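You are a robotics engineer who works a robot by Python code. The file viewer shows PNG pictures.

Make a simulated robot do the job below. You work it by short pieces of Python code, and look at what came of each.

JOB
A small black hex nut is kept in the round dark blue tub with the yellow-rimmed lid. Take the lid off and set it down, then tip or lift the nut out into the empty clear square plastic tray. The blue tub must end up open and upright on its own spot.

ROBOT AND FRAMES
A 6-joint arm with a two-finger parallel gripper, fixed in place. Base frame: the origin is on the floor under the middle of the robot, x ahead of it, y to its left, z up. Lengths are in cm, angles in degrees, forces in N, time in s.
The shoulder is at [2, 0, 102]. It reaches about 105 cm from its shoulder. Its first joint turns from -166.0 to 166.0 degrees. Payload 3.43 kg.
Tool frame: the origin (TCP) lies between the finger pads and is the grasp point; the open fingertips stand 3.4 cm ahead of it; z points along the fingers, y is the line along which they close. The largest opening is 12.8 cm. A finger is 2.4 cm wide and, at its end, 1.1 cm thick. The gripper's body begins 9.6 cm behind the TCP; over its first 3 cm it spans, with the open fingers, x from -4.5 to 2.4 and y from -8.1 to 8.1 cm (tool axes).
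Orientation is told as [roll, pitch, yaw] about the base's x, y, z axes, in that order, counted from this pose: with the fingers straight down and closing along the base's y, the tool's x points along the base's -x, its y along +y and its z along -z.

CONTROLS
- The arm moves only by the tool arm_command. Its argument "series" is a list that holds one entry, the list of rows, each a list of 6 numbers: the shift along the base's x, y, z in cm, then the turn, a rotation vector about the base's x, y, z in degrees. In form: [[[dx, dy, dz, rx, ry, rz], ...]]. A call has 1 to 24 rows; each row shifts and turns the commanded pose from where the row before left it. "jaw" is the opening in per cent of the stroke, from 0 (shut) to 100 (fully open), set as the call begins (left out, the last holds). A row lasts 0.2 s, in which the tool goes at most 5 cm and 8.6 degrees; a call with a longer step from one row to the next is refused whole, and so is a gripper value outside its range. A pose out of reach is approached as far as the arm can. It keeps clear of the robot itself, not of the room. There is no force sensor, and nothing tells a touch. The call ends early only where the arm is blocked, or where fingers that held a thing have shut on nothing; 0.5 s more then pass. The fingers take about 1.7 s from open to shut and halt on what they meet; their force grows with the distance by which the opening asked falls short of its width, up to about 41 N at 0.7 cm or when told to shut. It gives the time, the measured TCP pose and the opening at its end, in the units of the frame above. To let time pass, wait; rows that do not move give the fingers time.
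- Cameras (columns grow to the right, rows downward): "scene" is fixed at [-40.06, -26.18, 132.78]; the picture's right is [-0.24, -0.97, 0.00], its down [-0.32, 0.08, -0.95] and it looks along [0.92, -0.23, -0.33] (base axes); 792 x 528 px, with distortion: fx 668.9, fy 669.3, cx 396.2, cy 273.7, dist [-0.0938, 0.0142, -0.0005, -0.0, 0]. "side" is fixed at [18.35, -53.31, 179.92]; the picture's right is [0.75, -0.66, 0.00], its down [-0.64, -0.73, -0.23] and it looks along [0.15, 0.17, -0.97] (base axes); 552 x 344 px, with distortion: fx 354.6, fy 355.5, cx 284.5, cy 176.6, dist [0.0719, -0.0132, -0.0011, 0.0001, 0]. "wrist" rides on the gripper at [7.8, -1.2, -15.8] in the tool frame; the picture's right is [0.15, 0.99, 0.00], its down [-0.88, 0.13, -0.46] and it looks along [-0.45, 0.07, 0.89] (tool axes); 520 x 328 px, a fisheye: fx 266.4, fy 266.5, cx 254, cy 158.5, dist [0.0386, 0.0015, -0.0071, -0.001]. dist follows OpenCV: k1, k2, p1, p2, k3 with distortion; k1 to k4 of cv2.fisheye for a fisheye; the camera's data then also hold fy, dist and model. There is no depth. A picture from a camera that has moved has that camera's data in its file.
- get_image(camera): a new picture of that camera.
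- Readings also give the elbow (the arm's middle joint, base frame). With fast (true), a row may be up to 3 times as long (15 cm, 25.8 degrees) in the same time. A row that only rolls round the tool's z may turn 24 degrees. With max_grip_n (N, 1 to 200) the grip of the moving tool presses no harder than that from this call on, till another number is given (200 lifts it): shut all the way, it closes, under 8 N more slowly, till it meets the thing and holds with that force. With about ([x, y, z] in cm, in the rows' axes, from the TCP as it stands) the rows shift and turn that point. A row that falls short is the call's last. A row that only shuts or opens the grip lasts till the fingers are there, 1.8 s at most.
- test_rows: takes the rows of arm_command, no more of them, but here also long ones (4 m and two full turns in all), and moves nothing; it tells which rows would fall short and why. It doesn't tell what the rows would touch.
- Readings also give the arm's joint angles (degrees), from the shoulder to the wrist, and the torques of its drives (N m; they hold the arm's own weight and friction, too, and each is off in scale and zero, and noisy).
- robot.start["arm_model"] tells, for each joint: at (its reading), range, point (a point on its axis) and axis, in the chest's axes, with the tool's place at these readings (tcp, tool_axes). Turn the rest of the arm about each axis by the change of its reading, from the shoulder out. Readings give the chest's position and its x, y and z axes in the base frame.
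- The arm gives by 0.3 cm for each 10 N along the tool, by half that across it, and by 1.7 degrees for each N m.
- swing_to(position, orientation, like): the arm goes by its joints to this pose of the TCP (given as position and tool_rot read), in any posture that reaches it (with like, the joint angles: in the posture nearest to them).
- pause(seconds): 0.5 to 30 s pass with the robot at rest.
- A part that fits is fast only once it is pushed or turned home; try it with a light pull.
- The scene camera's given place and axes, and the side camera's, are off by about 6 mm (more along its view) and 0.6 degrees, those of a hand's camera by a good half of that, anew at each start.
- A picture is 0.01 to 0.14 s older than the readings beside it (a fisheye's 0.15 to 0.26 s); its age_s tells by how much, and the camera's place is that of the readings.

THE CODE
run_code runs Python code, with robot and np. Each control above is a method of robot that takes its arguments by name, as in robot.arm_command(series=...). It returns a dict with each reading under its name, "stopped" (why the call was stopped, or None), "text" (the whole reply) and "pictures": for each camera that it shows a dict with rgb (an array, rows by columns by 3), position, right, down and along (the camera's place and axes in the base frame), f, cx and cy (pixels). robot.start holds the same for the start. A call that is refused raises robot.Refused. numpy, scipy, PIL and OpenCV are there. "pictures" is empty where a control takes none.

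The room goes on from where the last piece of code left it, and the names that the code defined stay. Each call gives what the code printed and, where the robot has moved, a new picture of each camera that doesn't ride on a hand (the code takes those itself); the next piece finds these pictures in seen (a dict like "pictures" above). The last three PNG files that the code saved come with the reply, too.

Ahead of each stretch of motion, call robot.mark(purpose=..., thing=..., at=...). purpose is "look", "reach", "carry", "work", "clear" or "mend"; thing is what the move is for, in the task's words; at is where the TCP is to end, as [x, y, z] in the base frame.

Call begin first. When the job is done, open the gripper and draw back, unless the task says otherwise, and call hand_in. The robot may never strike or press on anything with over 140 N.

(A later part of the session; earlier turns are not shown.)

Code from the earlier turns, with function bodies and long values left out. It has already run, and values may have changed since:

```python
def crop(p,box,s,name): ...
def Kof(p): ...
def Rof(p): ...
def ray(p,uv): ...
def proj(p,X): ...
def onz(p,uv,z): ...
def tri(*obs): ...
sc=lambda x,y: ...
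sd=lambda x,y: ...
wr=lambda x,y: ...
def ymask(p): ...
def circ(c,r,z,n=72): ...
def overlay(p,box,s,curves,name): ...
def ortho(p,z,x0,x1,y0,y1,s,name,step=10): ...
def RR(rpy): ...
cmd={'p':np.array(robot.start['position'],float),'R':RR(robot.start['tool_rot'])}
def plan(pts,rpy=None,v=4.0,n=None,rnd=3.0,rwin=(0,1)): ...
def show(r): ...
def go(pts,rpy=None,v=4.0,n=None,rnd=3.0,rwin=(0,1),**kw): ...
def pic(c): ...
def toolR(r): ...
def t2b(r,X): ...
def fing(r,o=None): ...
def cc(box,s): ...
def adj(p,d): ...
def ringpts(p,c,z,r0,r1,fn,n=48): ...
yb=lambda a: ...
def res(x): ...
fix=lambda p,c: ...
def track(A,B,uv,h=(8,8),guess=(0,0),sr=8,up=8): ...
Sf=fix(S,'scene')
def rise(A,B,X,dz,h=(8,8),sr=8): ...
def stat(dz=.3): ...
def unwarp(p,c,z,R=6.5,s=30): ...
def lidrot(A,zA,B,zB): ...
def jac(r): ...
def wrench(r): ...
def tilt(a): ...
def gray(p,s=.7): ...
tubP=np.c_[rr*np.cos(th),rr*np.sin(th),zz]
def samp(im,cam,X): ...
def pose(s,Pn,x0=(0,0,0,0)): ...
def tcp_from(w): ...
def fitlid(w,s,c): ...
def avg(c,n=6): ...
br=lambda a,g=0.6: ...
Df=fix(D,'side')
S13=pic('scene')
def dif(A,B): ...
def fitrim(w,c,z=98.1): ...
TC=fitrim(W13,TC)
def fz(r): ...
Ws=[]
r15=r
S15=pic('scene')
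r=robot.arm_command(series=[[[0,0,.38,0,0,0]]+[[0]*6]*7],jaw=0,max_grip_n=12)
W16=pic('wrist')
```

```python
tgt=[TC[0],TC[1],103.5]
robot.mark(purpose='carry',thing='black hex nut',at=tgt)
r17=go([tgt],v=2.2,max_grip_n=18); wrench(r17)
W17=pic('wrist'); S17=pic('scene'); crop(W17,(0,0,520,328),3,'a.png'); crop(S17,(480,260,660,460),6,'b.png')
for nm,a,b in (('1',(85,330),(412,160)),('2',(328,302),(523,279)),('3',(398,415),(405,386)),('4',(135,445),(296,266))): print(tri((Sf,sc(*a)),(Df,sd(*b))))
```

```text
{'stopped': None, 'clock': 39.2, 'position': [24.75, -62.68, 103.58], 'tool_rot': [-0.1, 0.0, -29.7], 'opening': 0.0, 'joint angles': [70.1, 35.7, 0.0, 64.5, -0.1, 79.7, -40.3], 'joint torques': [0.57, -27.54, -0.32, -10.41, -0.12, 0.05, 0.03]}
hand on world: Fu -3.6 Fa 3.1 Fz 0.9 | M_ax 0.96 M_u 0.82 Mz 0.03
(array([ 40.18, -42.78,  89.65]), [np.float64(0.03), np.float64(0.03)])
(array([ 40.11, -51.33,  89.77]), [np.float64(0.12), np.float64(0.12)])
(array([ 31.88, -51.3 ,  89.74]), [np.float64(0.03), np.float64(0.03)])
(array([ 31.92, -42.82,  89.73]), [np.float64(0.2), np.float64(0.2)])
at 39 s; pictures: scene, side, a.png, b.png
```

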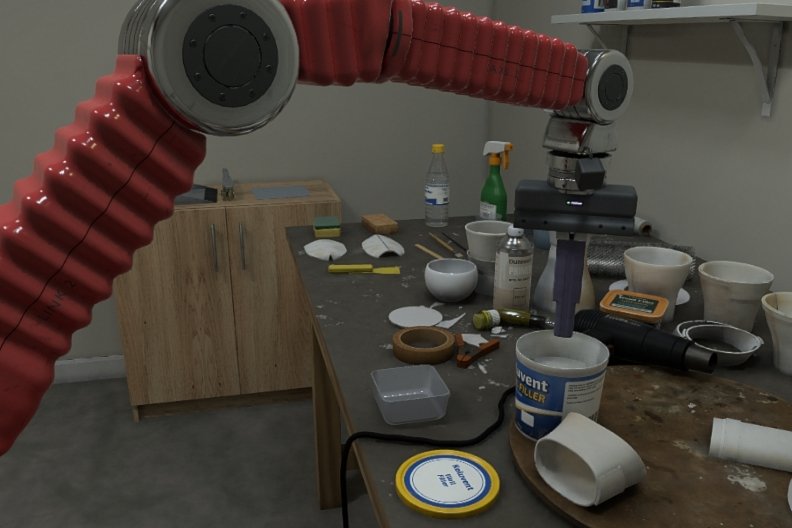

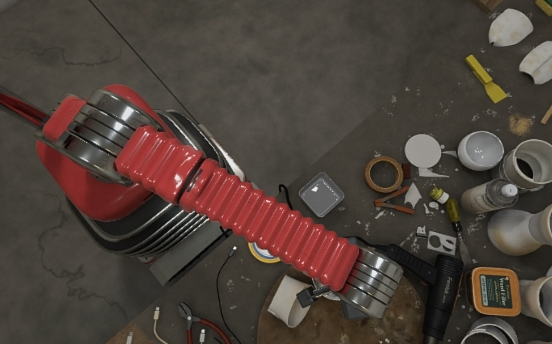

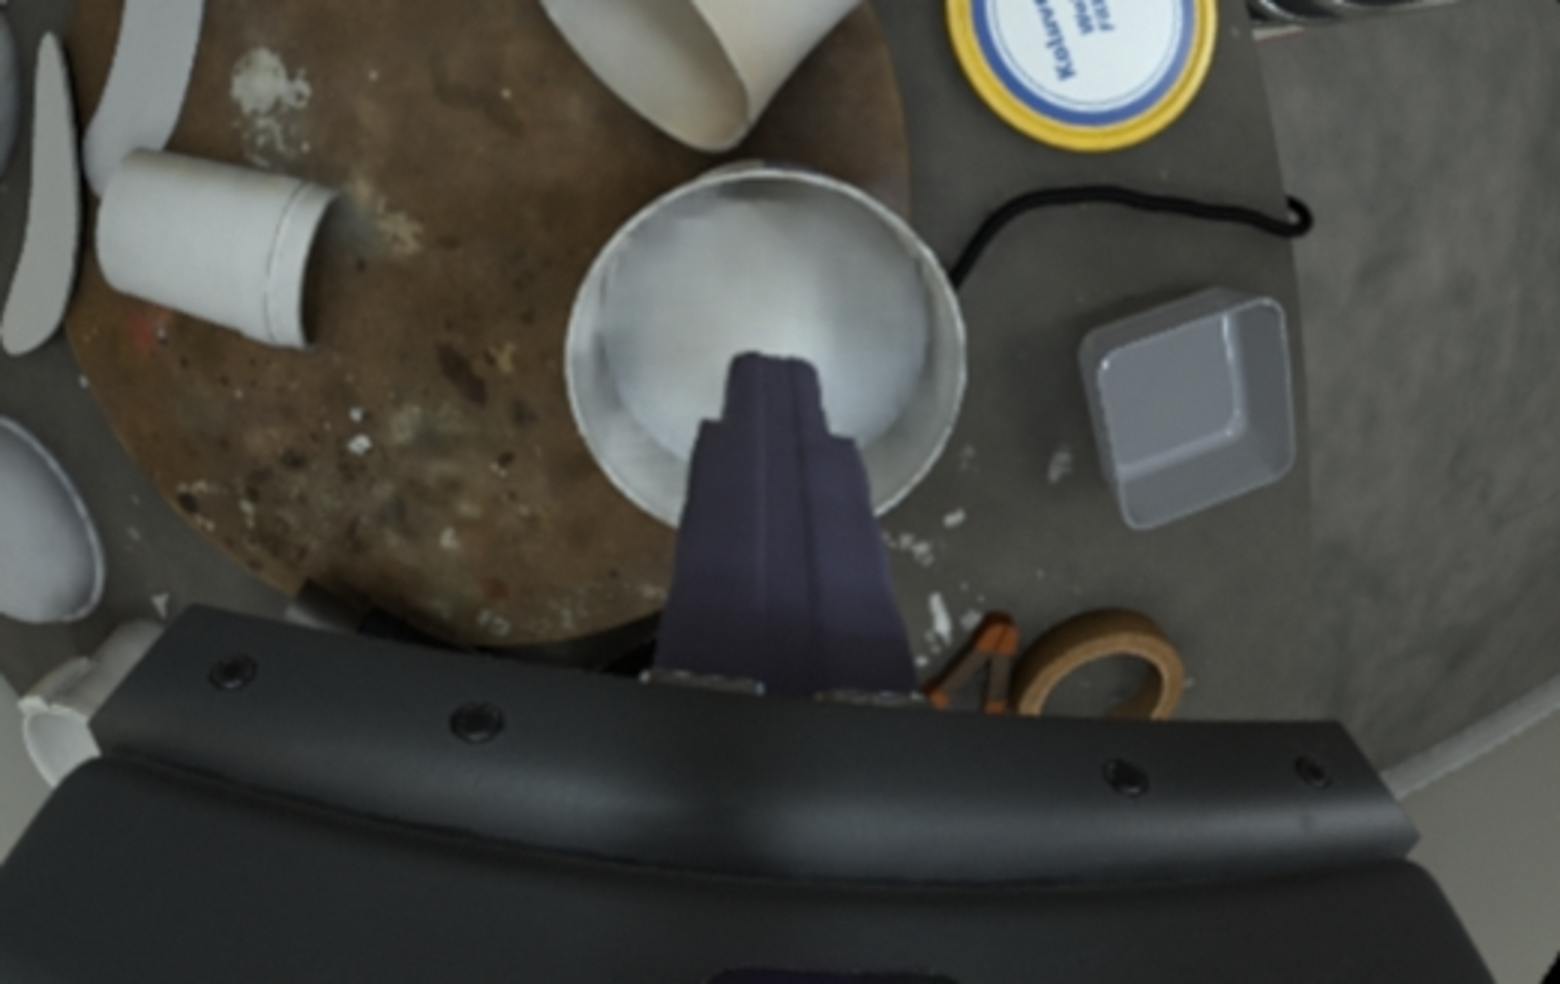

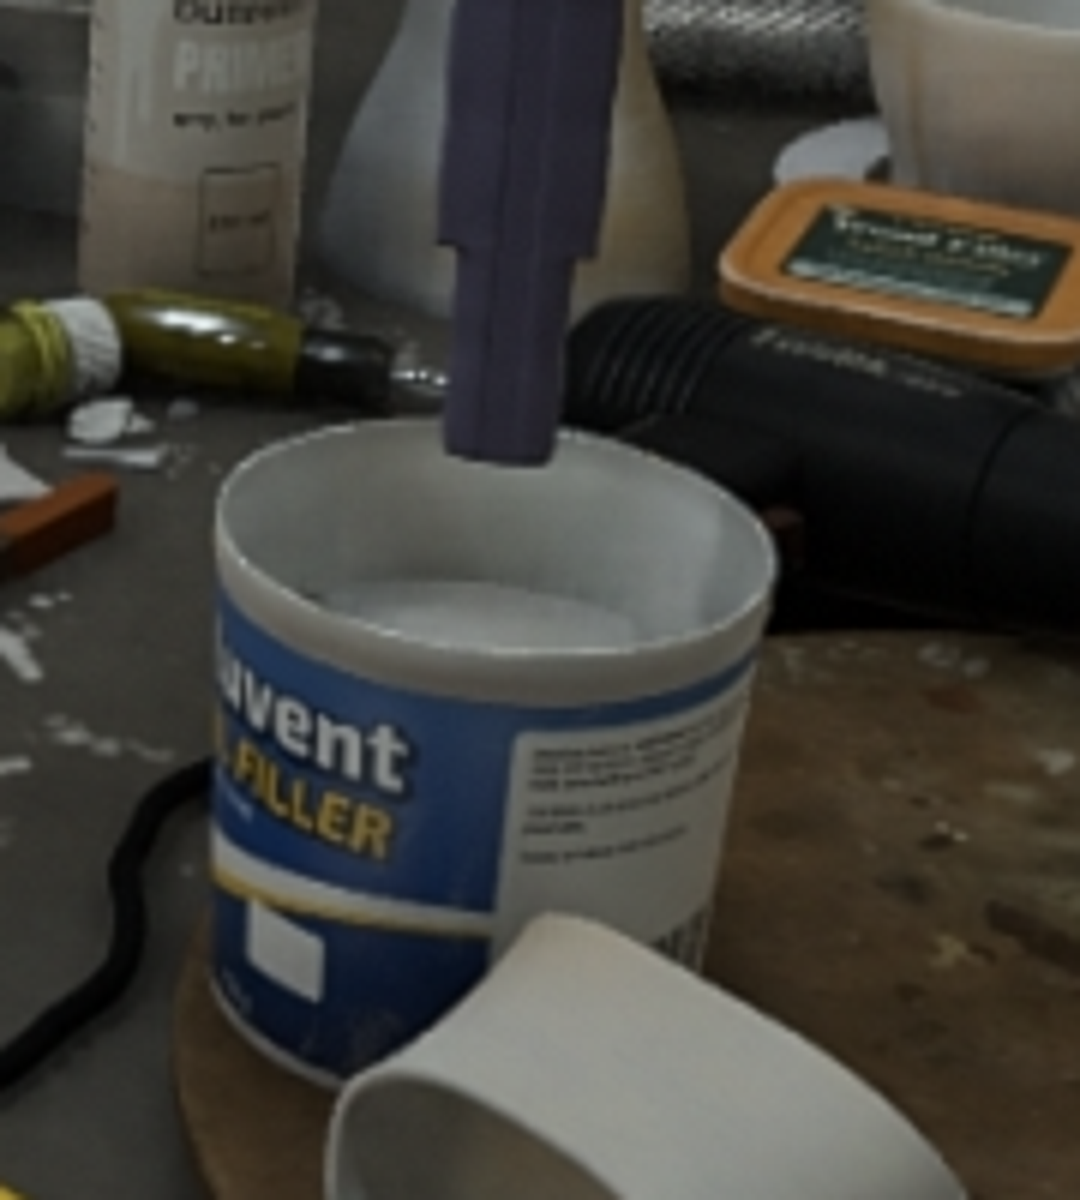

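```python
print(r17['text'])
TC2=fitrim(W17,TC); print(TC2, pose(S17,tubP),pose(S13,tubP))
tgt=[24.78,-62.9,91.4]
robot.mark(purpose='mend',thing='black hex nut in the blue tub',at=tgt)
r18=go([tgt],[0,0,-120],n=16,rwin=(0,.9),jaw=42,max_grip_n=200); wrench(r18)
```

```text
clock: 39.2
position: [24.75, -62.68, 103.58]
tool_rot: [-0.1, 0.0, -29.7]
opening: 0.0
joint angles: [70.1, 35.7, 0.0, 64.5, -0.1, 79.7, -40.3]
joint torques: [0.57, -27.54, -0.32, -10.41, -0.12, 0.05, 0.03]
elbow: [10.94, -25.02, 132.21]
joints allow a turn about the tool's z of: [210.0, -130.0]
chest position: [0.06, 0.02, 101.87]
chest axes: [[1.0, 0.0, -0.0002], [0.0, 1.0, 0.0], [0.0002, 0.0, 1.0]]
[ 24.74 -63.06   5.55] (array([ 0.1 , -0.13,  0.08,  2.74]), 0.29) (array([ 0.21, -0.11, -0.09,  2.82]), 0.27)
{'stopped': None, 'clock': 42.9, 'position': [24.78, -62.84, 91.49], 'tool_rot': [-0.1, 0.1, -119.8], 'opening': 5.32, 'joint angles': [70.1, 40.0, 0.0, 74.8, 0.0, 65.3, 49.7], 'joint torques': [0.45, -28.56, -0.43, -9.95, -0.07, -0.11, 0.01]}
hand on world: Fu 0.2 Fa -1.2 Fz 0.0 | M_ax -0.04 M_u -0.42 Mz 0.05
at 43 s; pictures: scene, side
```

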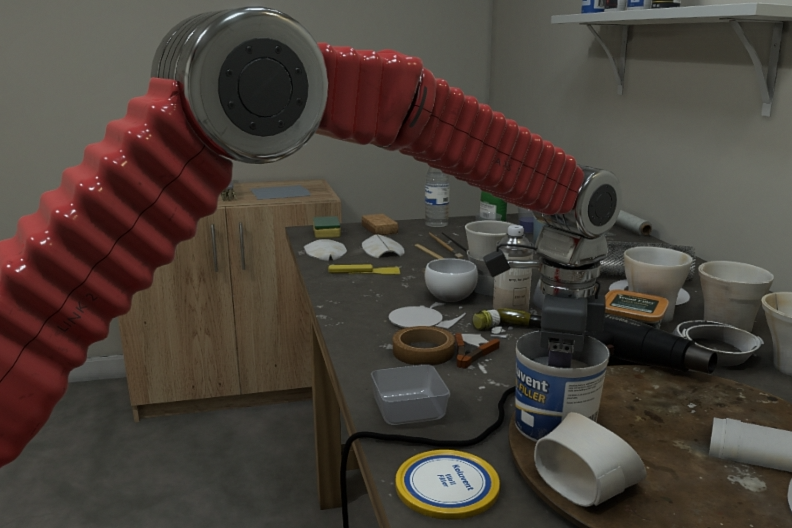

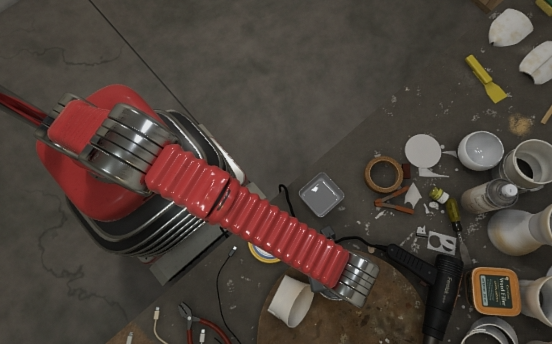

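```python
robot.mark(purpose='reach',thing='black hex nut in the blue tub',at=cmd['p'].tolist())
r=robot.arm_command(series=[[[0]*6]],jaw=0,max_grip_n=20); show(r); wrench(r)
if r['opening']>0.1:
    r=robot.pause(seconds=0.6); show(r)
```

```text
{'stopped': None, 'clock': 45.2, 'position': [24.8, -62.84, 91.5], 'tool_rot': [-0.2, 0.0, -119.7], 'opening': 1.04, 'joint angles': [70.0, 40.1, 0.0, 74.8, 0.0, 65.4, 49.7], 'joint torques': [0.22, -28.39, -0.54, -9.84, -0.12, 0.04, 0.05]}
hand on world: Fu 0.4 Fa -0.8 Fz 0.1 | M_ax -0.04 M_u -0.15 Mz 0.01
{'stopped': None, 'clock': 45.8, 'position': [24.81, -62.84, 91.5], 'tool_rot': [-0.2, 0.0, -119.7], 'opening': 1.04, 'joint angles': [70.0, 40.1, 0.0, 74.8, 0.0, 65.4, 49.7], 'joint torques': [0.39, -28.6, -0.44, -9.51, -0.11, -0.01, 0.05]}
at 46 s; pictures: scene, side
```

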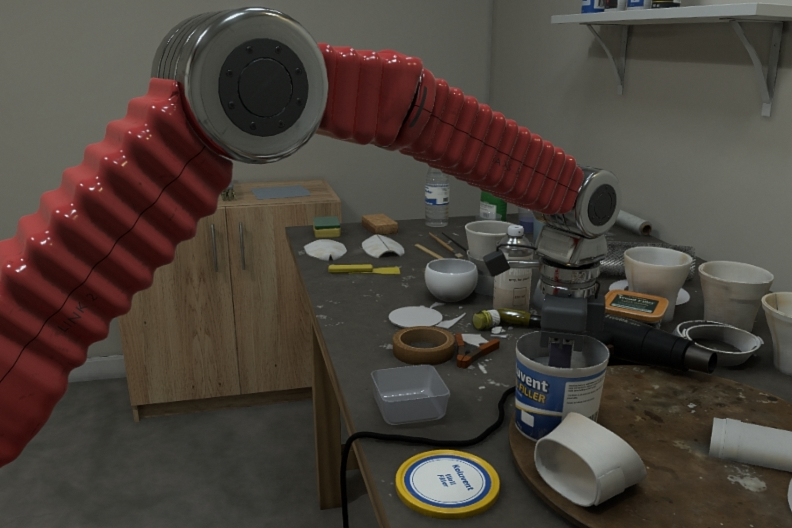

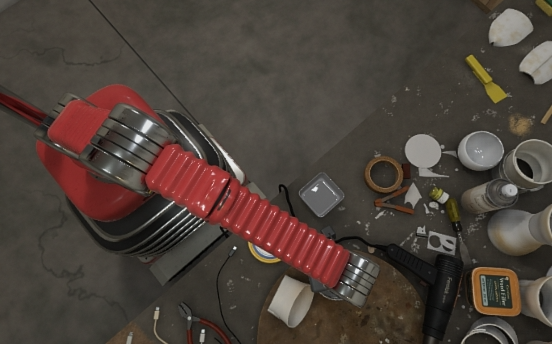

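```python
tgt=[24.78,-62.9,103.3]
robot.mark(purpose='carry',thing='black hex nut',at=tgt)
r19=go([tgt],v=2.2)
W19=pic('wrist'); S19=pic('scene'); crop(W19,(180,50,340,190),8,'a.png'); crop(S19,(500,290,630,400),8,'b.png')
```

```text
{'stopped': None, 'clock': 47.9, 'position': [24.79, -62.73, 103.28], 'tool_rot': [-0.2, 0.0, -119.7], 'opening': 1.04, 'joint angles': [70.0, 35.9, 0.0, 64.6, 0.0, 79.7, 49.7], 'joint torques': [0.18, -27.44, -0.62, -10.02, -0.1, 0.06, 0.08]}
at 48 s; pictures: scene, side, a.png, b.png
```

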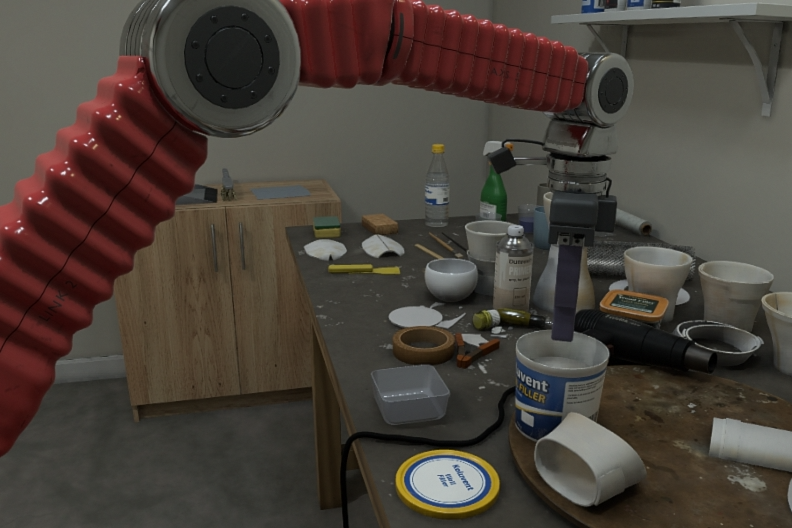

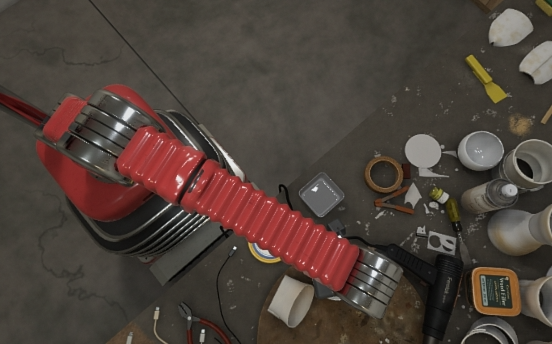

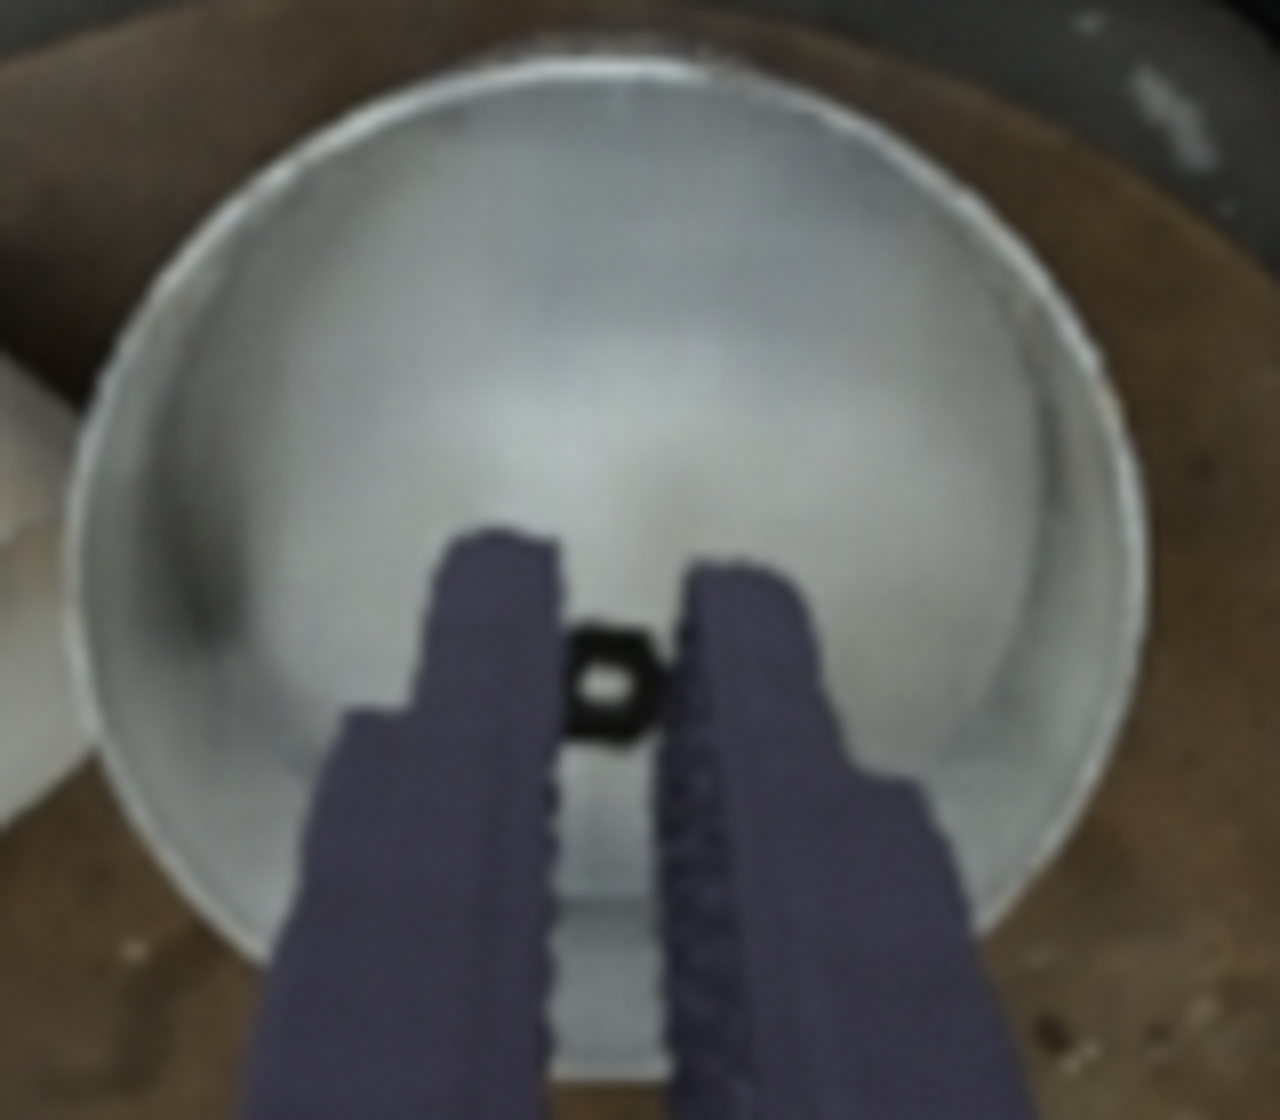

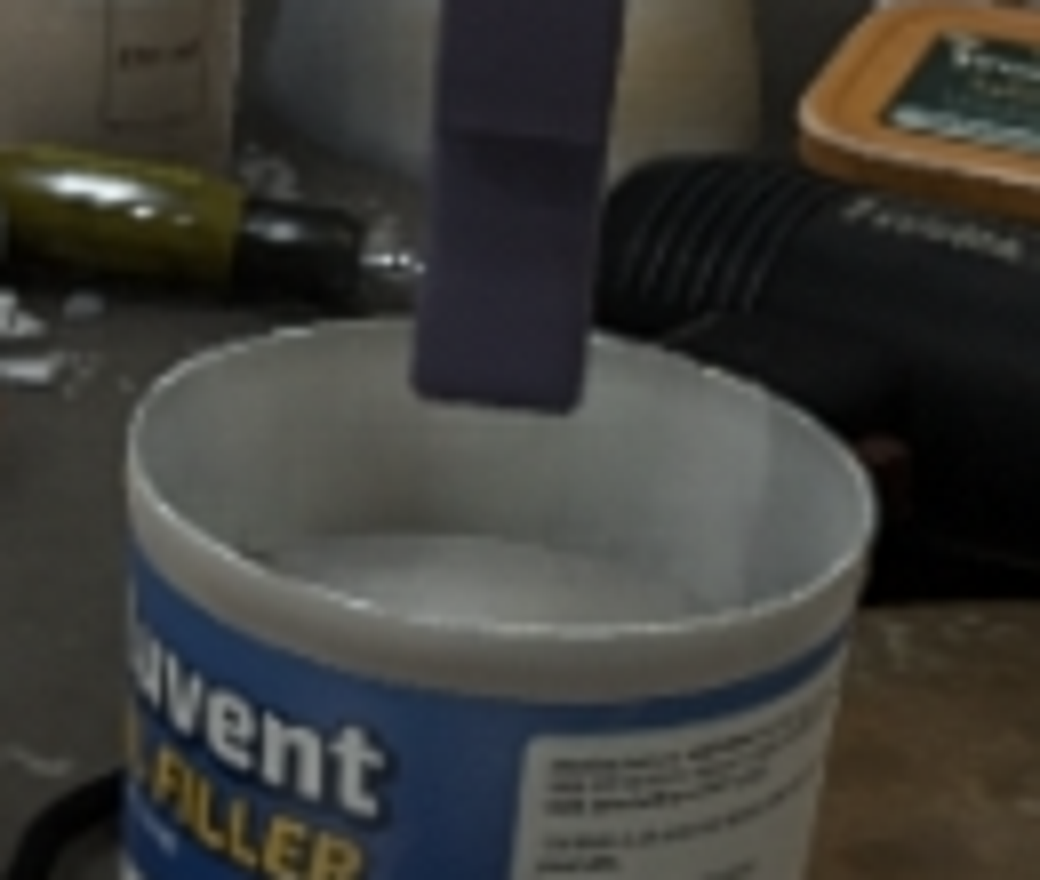

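```python
tgt=[36.0,-47.1,89.9]
robot.mark(purpose='carry',thing='black hex nut into the clear square tray',at=tgt)
r20=go([[36.0,-47.1,103.3],tgt],v=3.0,rnd=7)
W20=pic('wrist'); S20=pic('scene'); crop(W20,(150,30,370,220),6,'a.png'); crop(S20,(350,330,480,440),8,'b.png')
```

```text
{'stopped': None, 'clock': 51.2, 'position': [35.99, -46.87, 89.86], 'tool_rot': [-0.2, 0.0, -119.7], 'opening': 1.04, 'joint angles': [54.1, 29.0, 0.0, 96.1, 0.0, 55.2, 65.7], 'joint torques': [0.42, -24.39, -0.25, -9.35, -0.12, -0.07, 0.07]}
at 51 s; pictures: scene, side, a.png, b.png
```

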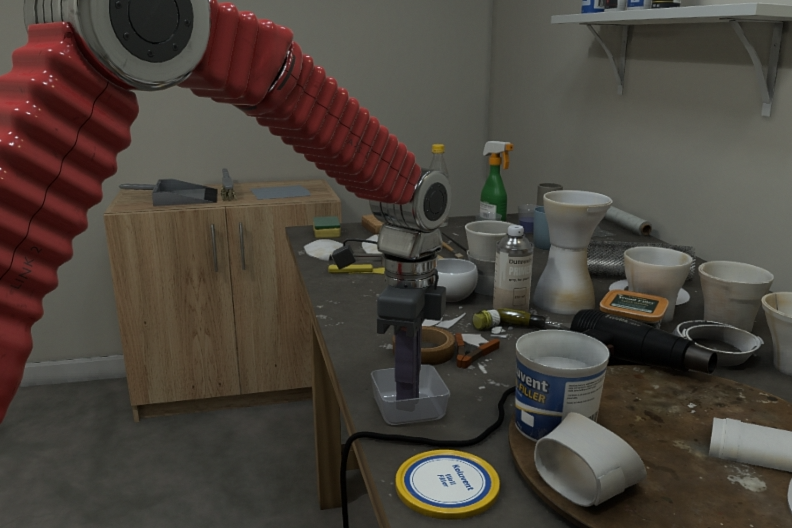

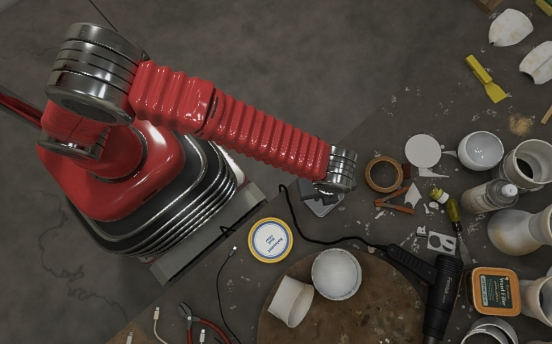

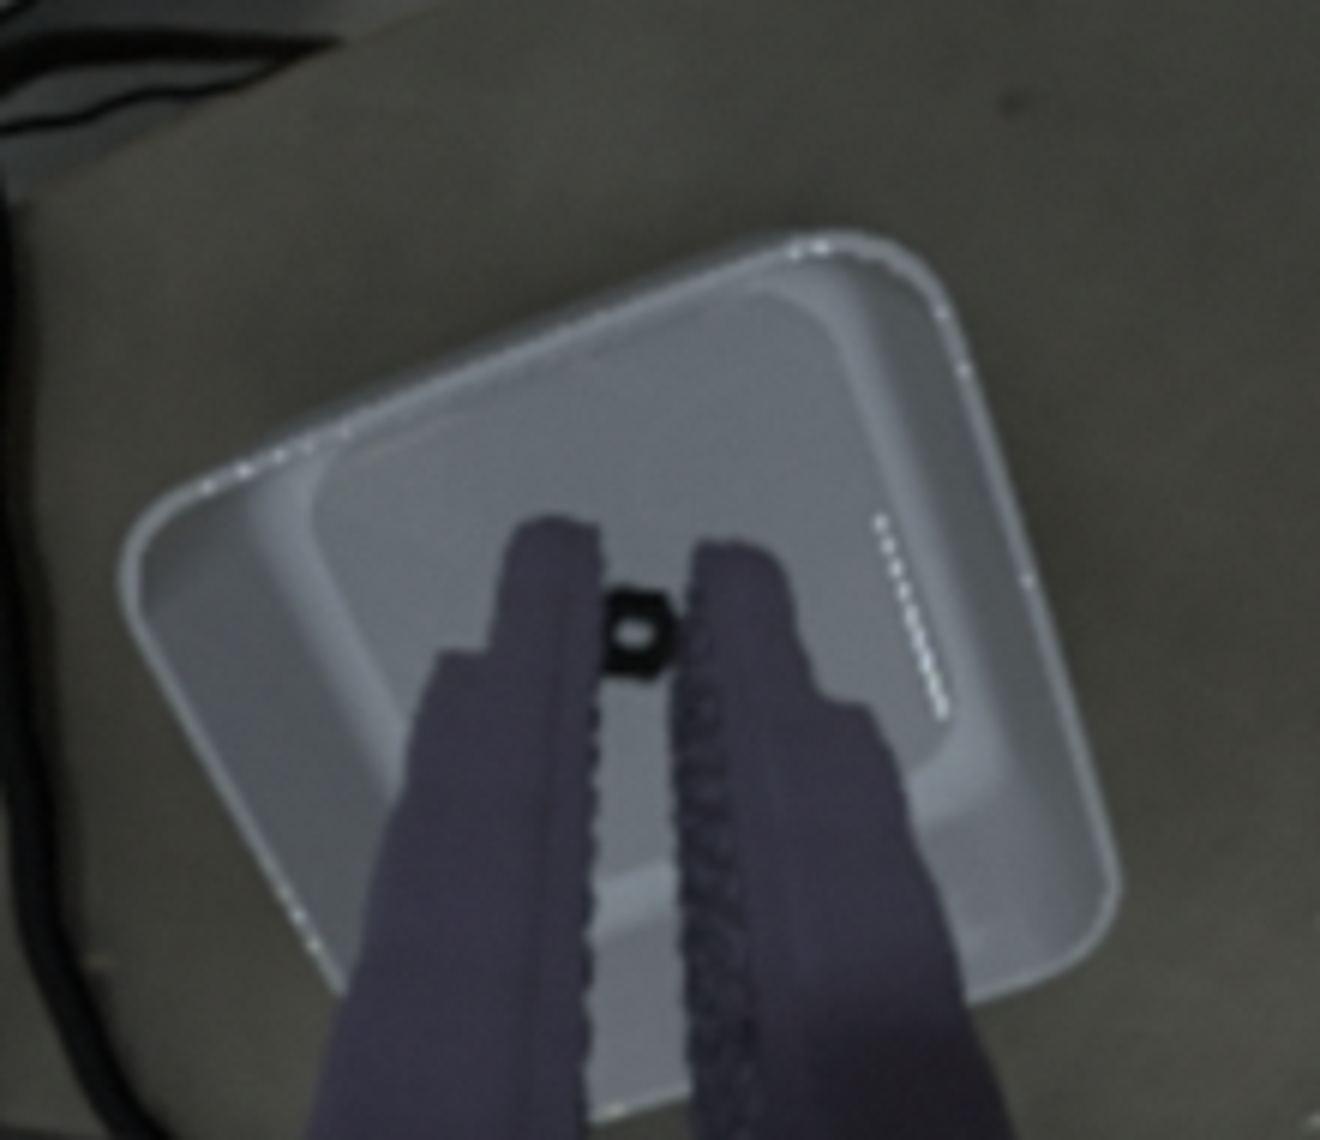

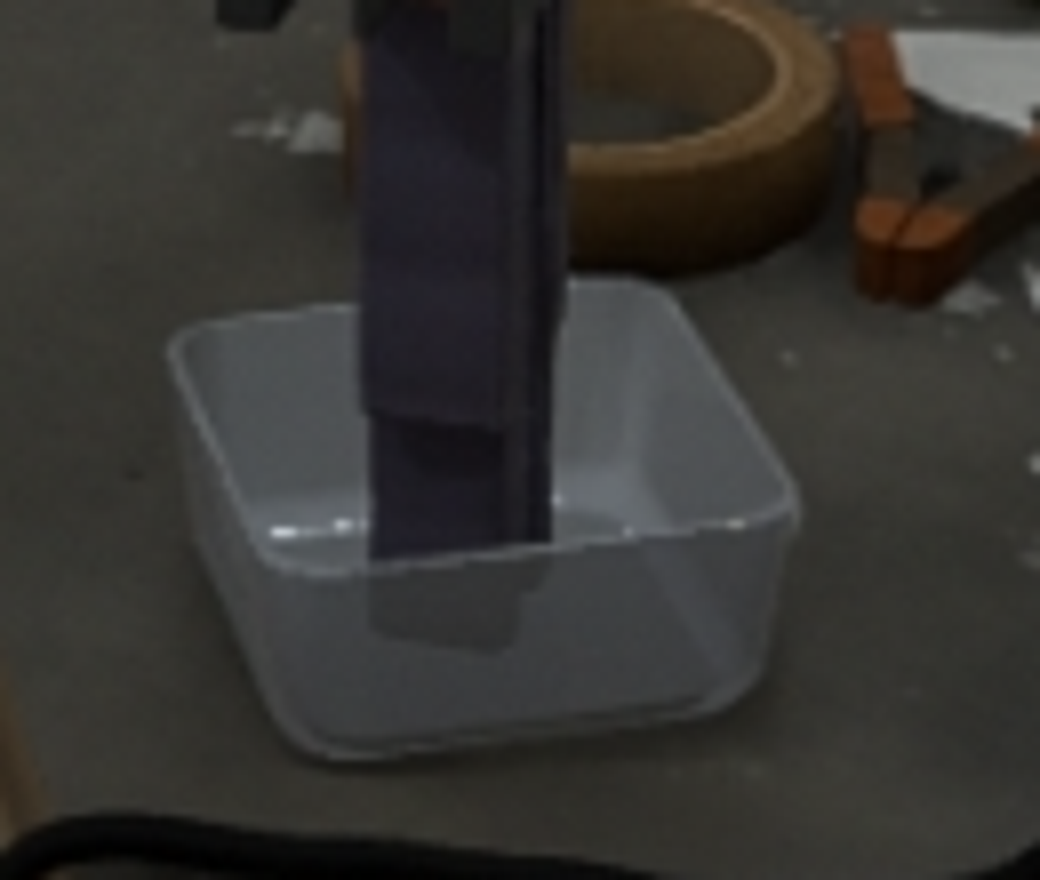

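```python
tgt=[37.0,-41.0,108.0]
robot.mark(purpose='clear',thing='black hex nut in the clear square tray',at=tgt)
r=robot.arm_command(series=[[[0]*6]],jaw=22,max_grip_n=200); show(r)
r=robot.arm_command(series=[[[0,0,a,0,0,0] for a in (.8,2,3)]]); cmd['p'][2]+=5.8
r21=go([tgt],v=3.5,n=7,jaw=100)
W21=pic('wrist'); S21=pic('scene'); D21=pic('side')
print('tub',pose(S21,tubP))
crop(W21,(0,0,520,328),3,'a.png'); crop(S21,(350,290,680,528),4,'b.png'); crop(D21,(230,150,480,344),5,'c.png')
```

```text
{'stopped': None, 'clock': 51.9, 'position': [35.94, -46.71, 90.03], 'tool_rot': [0.3, 0.4, -119.7], 'opening': 2.83, 'joint angles': [54.2, 28.7, 0.0, 96.4, 0.4, 54.7, 65.3], 'joint torques': [0.34, -24.03, -0.63, -9.13, -0.14, 0.01, 0.02]}
{'stopped': None, 'clock': 54.9, 'position': [36.98, -41.04, 107.93], 'tool_rot': [0.1, 0.0, -119.7], 'opening': 12.79, 'joint angles': [49.4, 14.8, 0.0, 89.9, 0.0, 75.2, 70.3], 'joint torques': [0.62, -19.49, -0.41, -10.25, -0.07, 0.1, 0.03]}
tub (array([ 0.1 , -0.13,  0.16,  2.85]), 0.33)
at 55 s; pictures: scene, side, a.png, b.png, c.png
```

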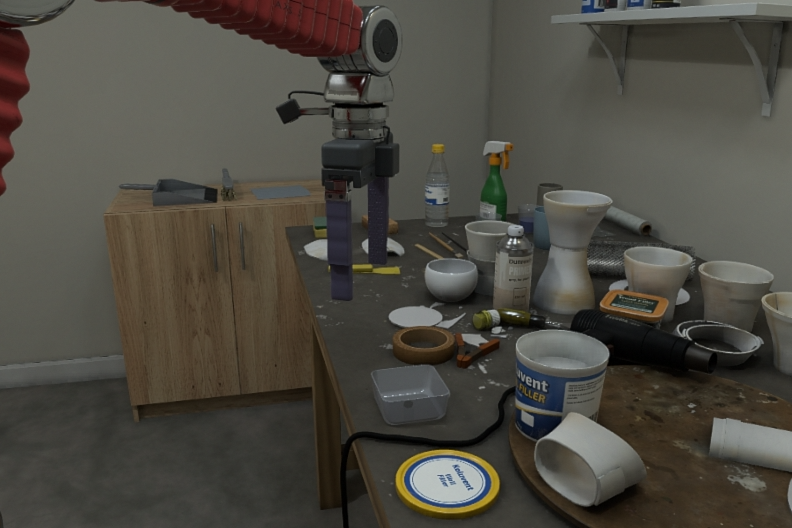

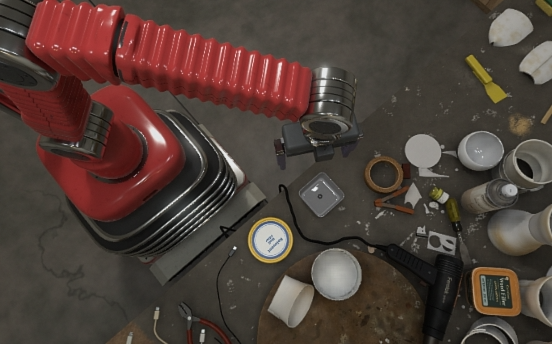

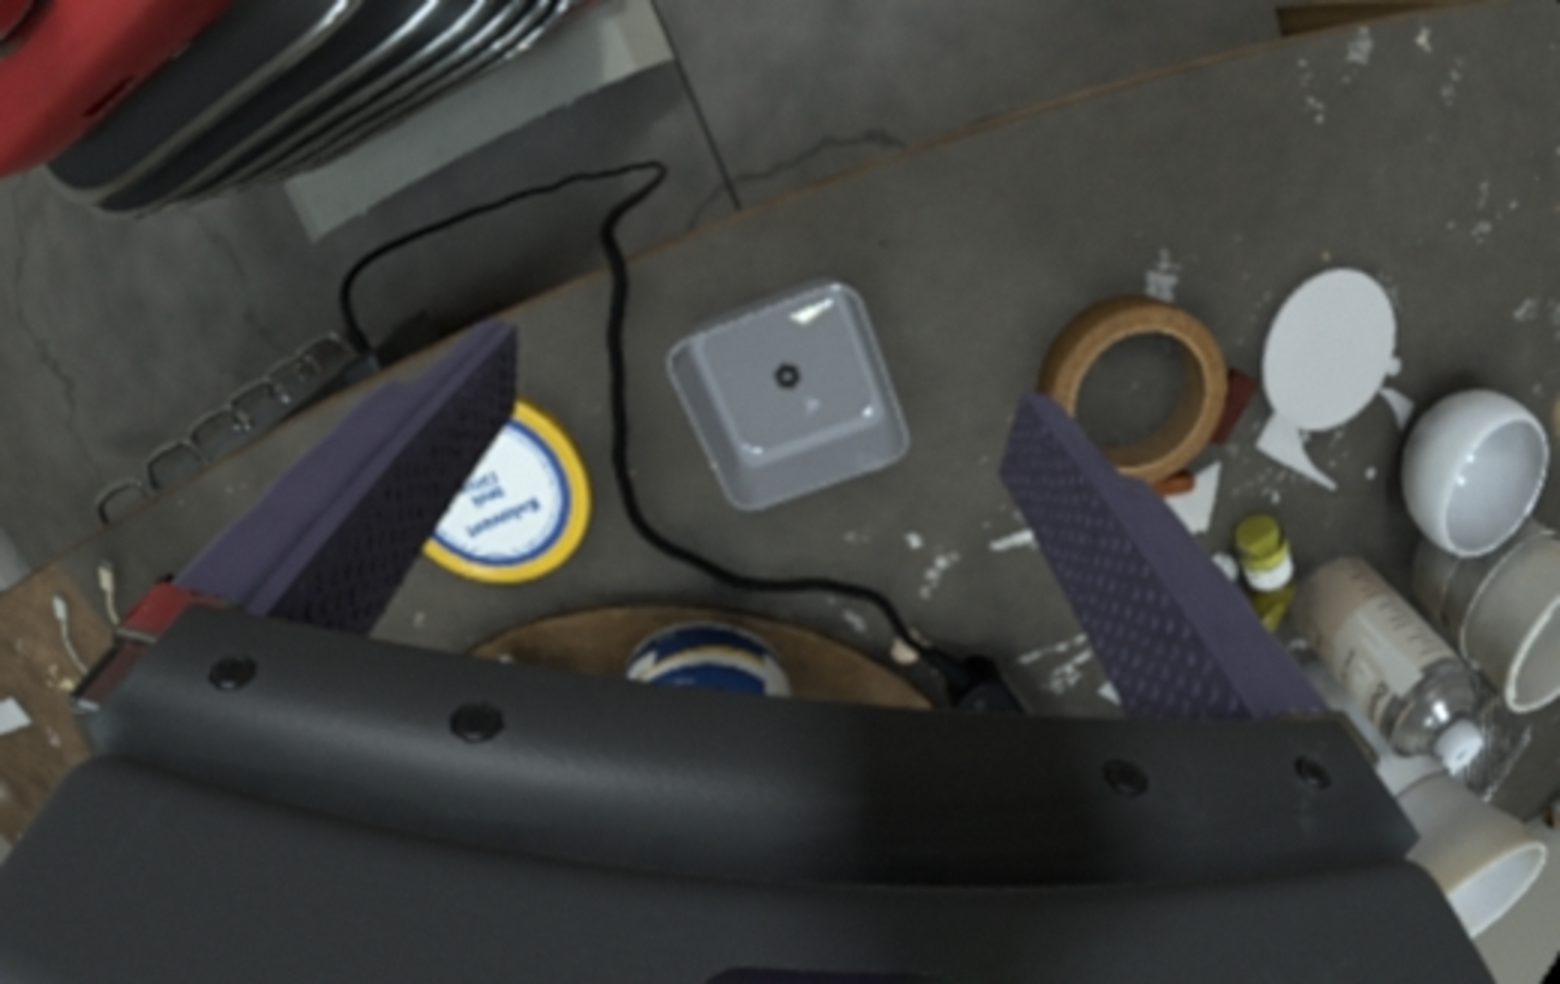

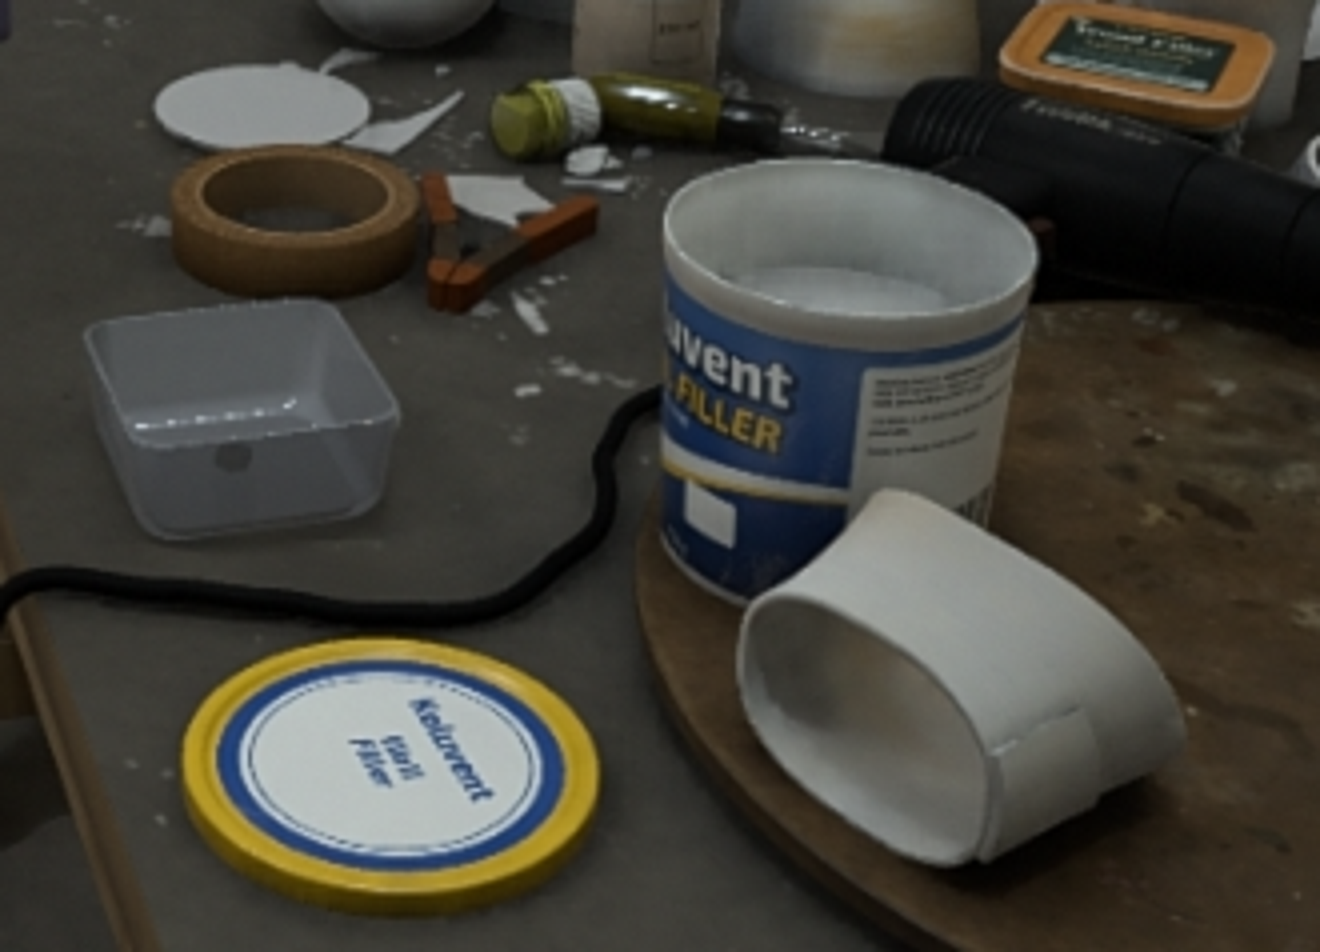

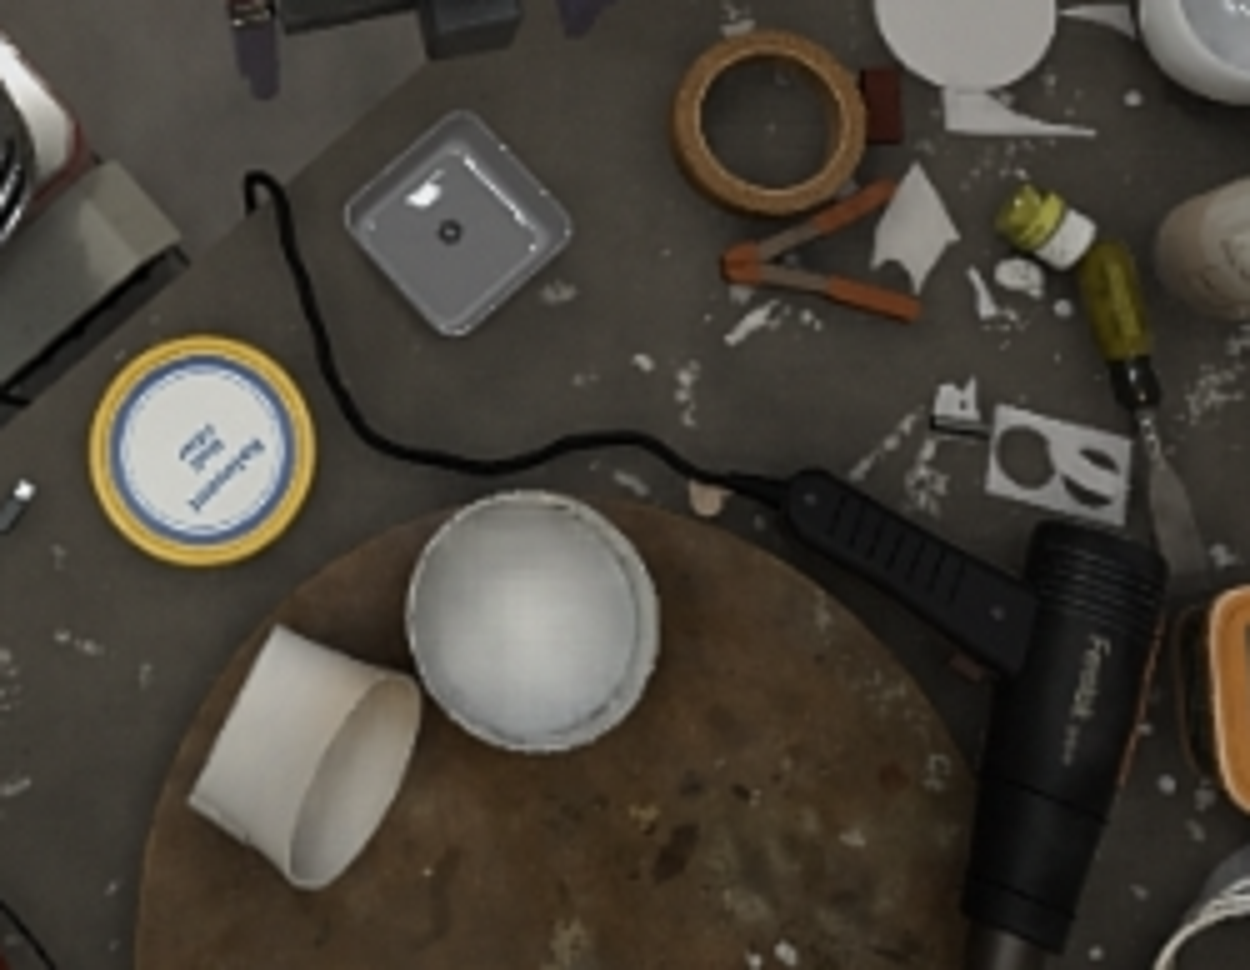

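Request:
hand_in()

```text
Handed in.
```

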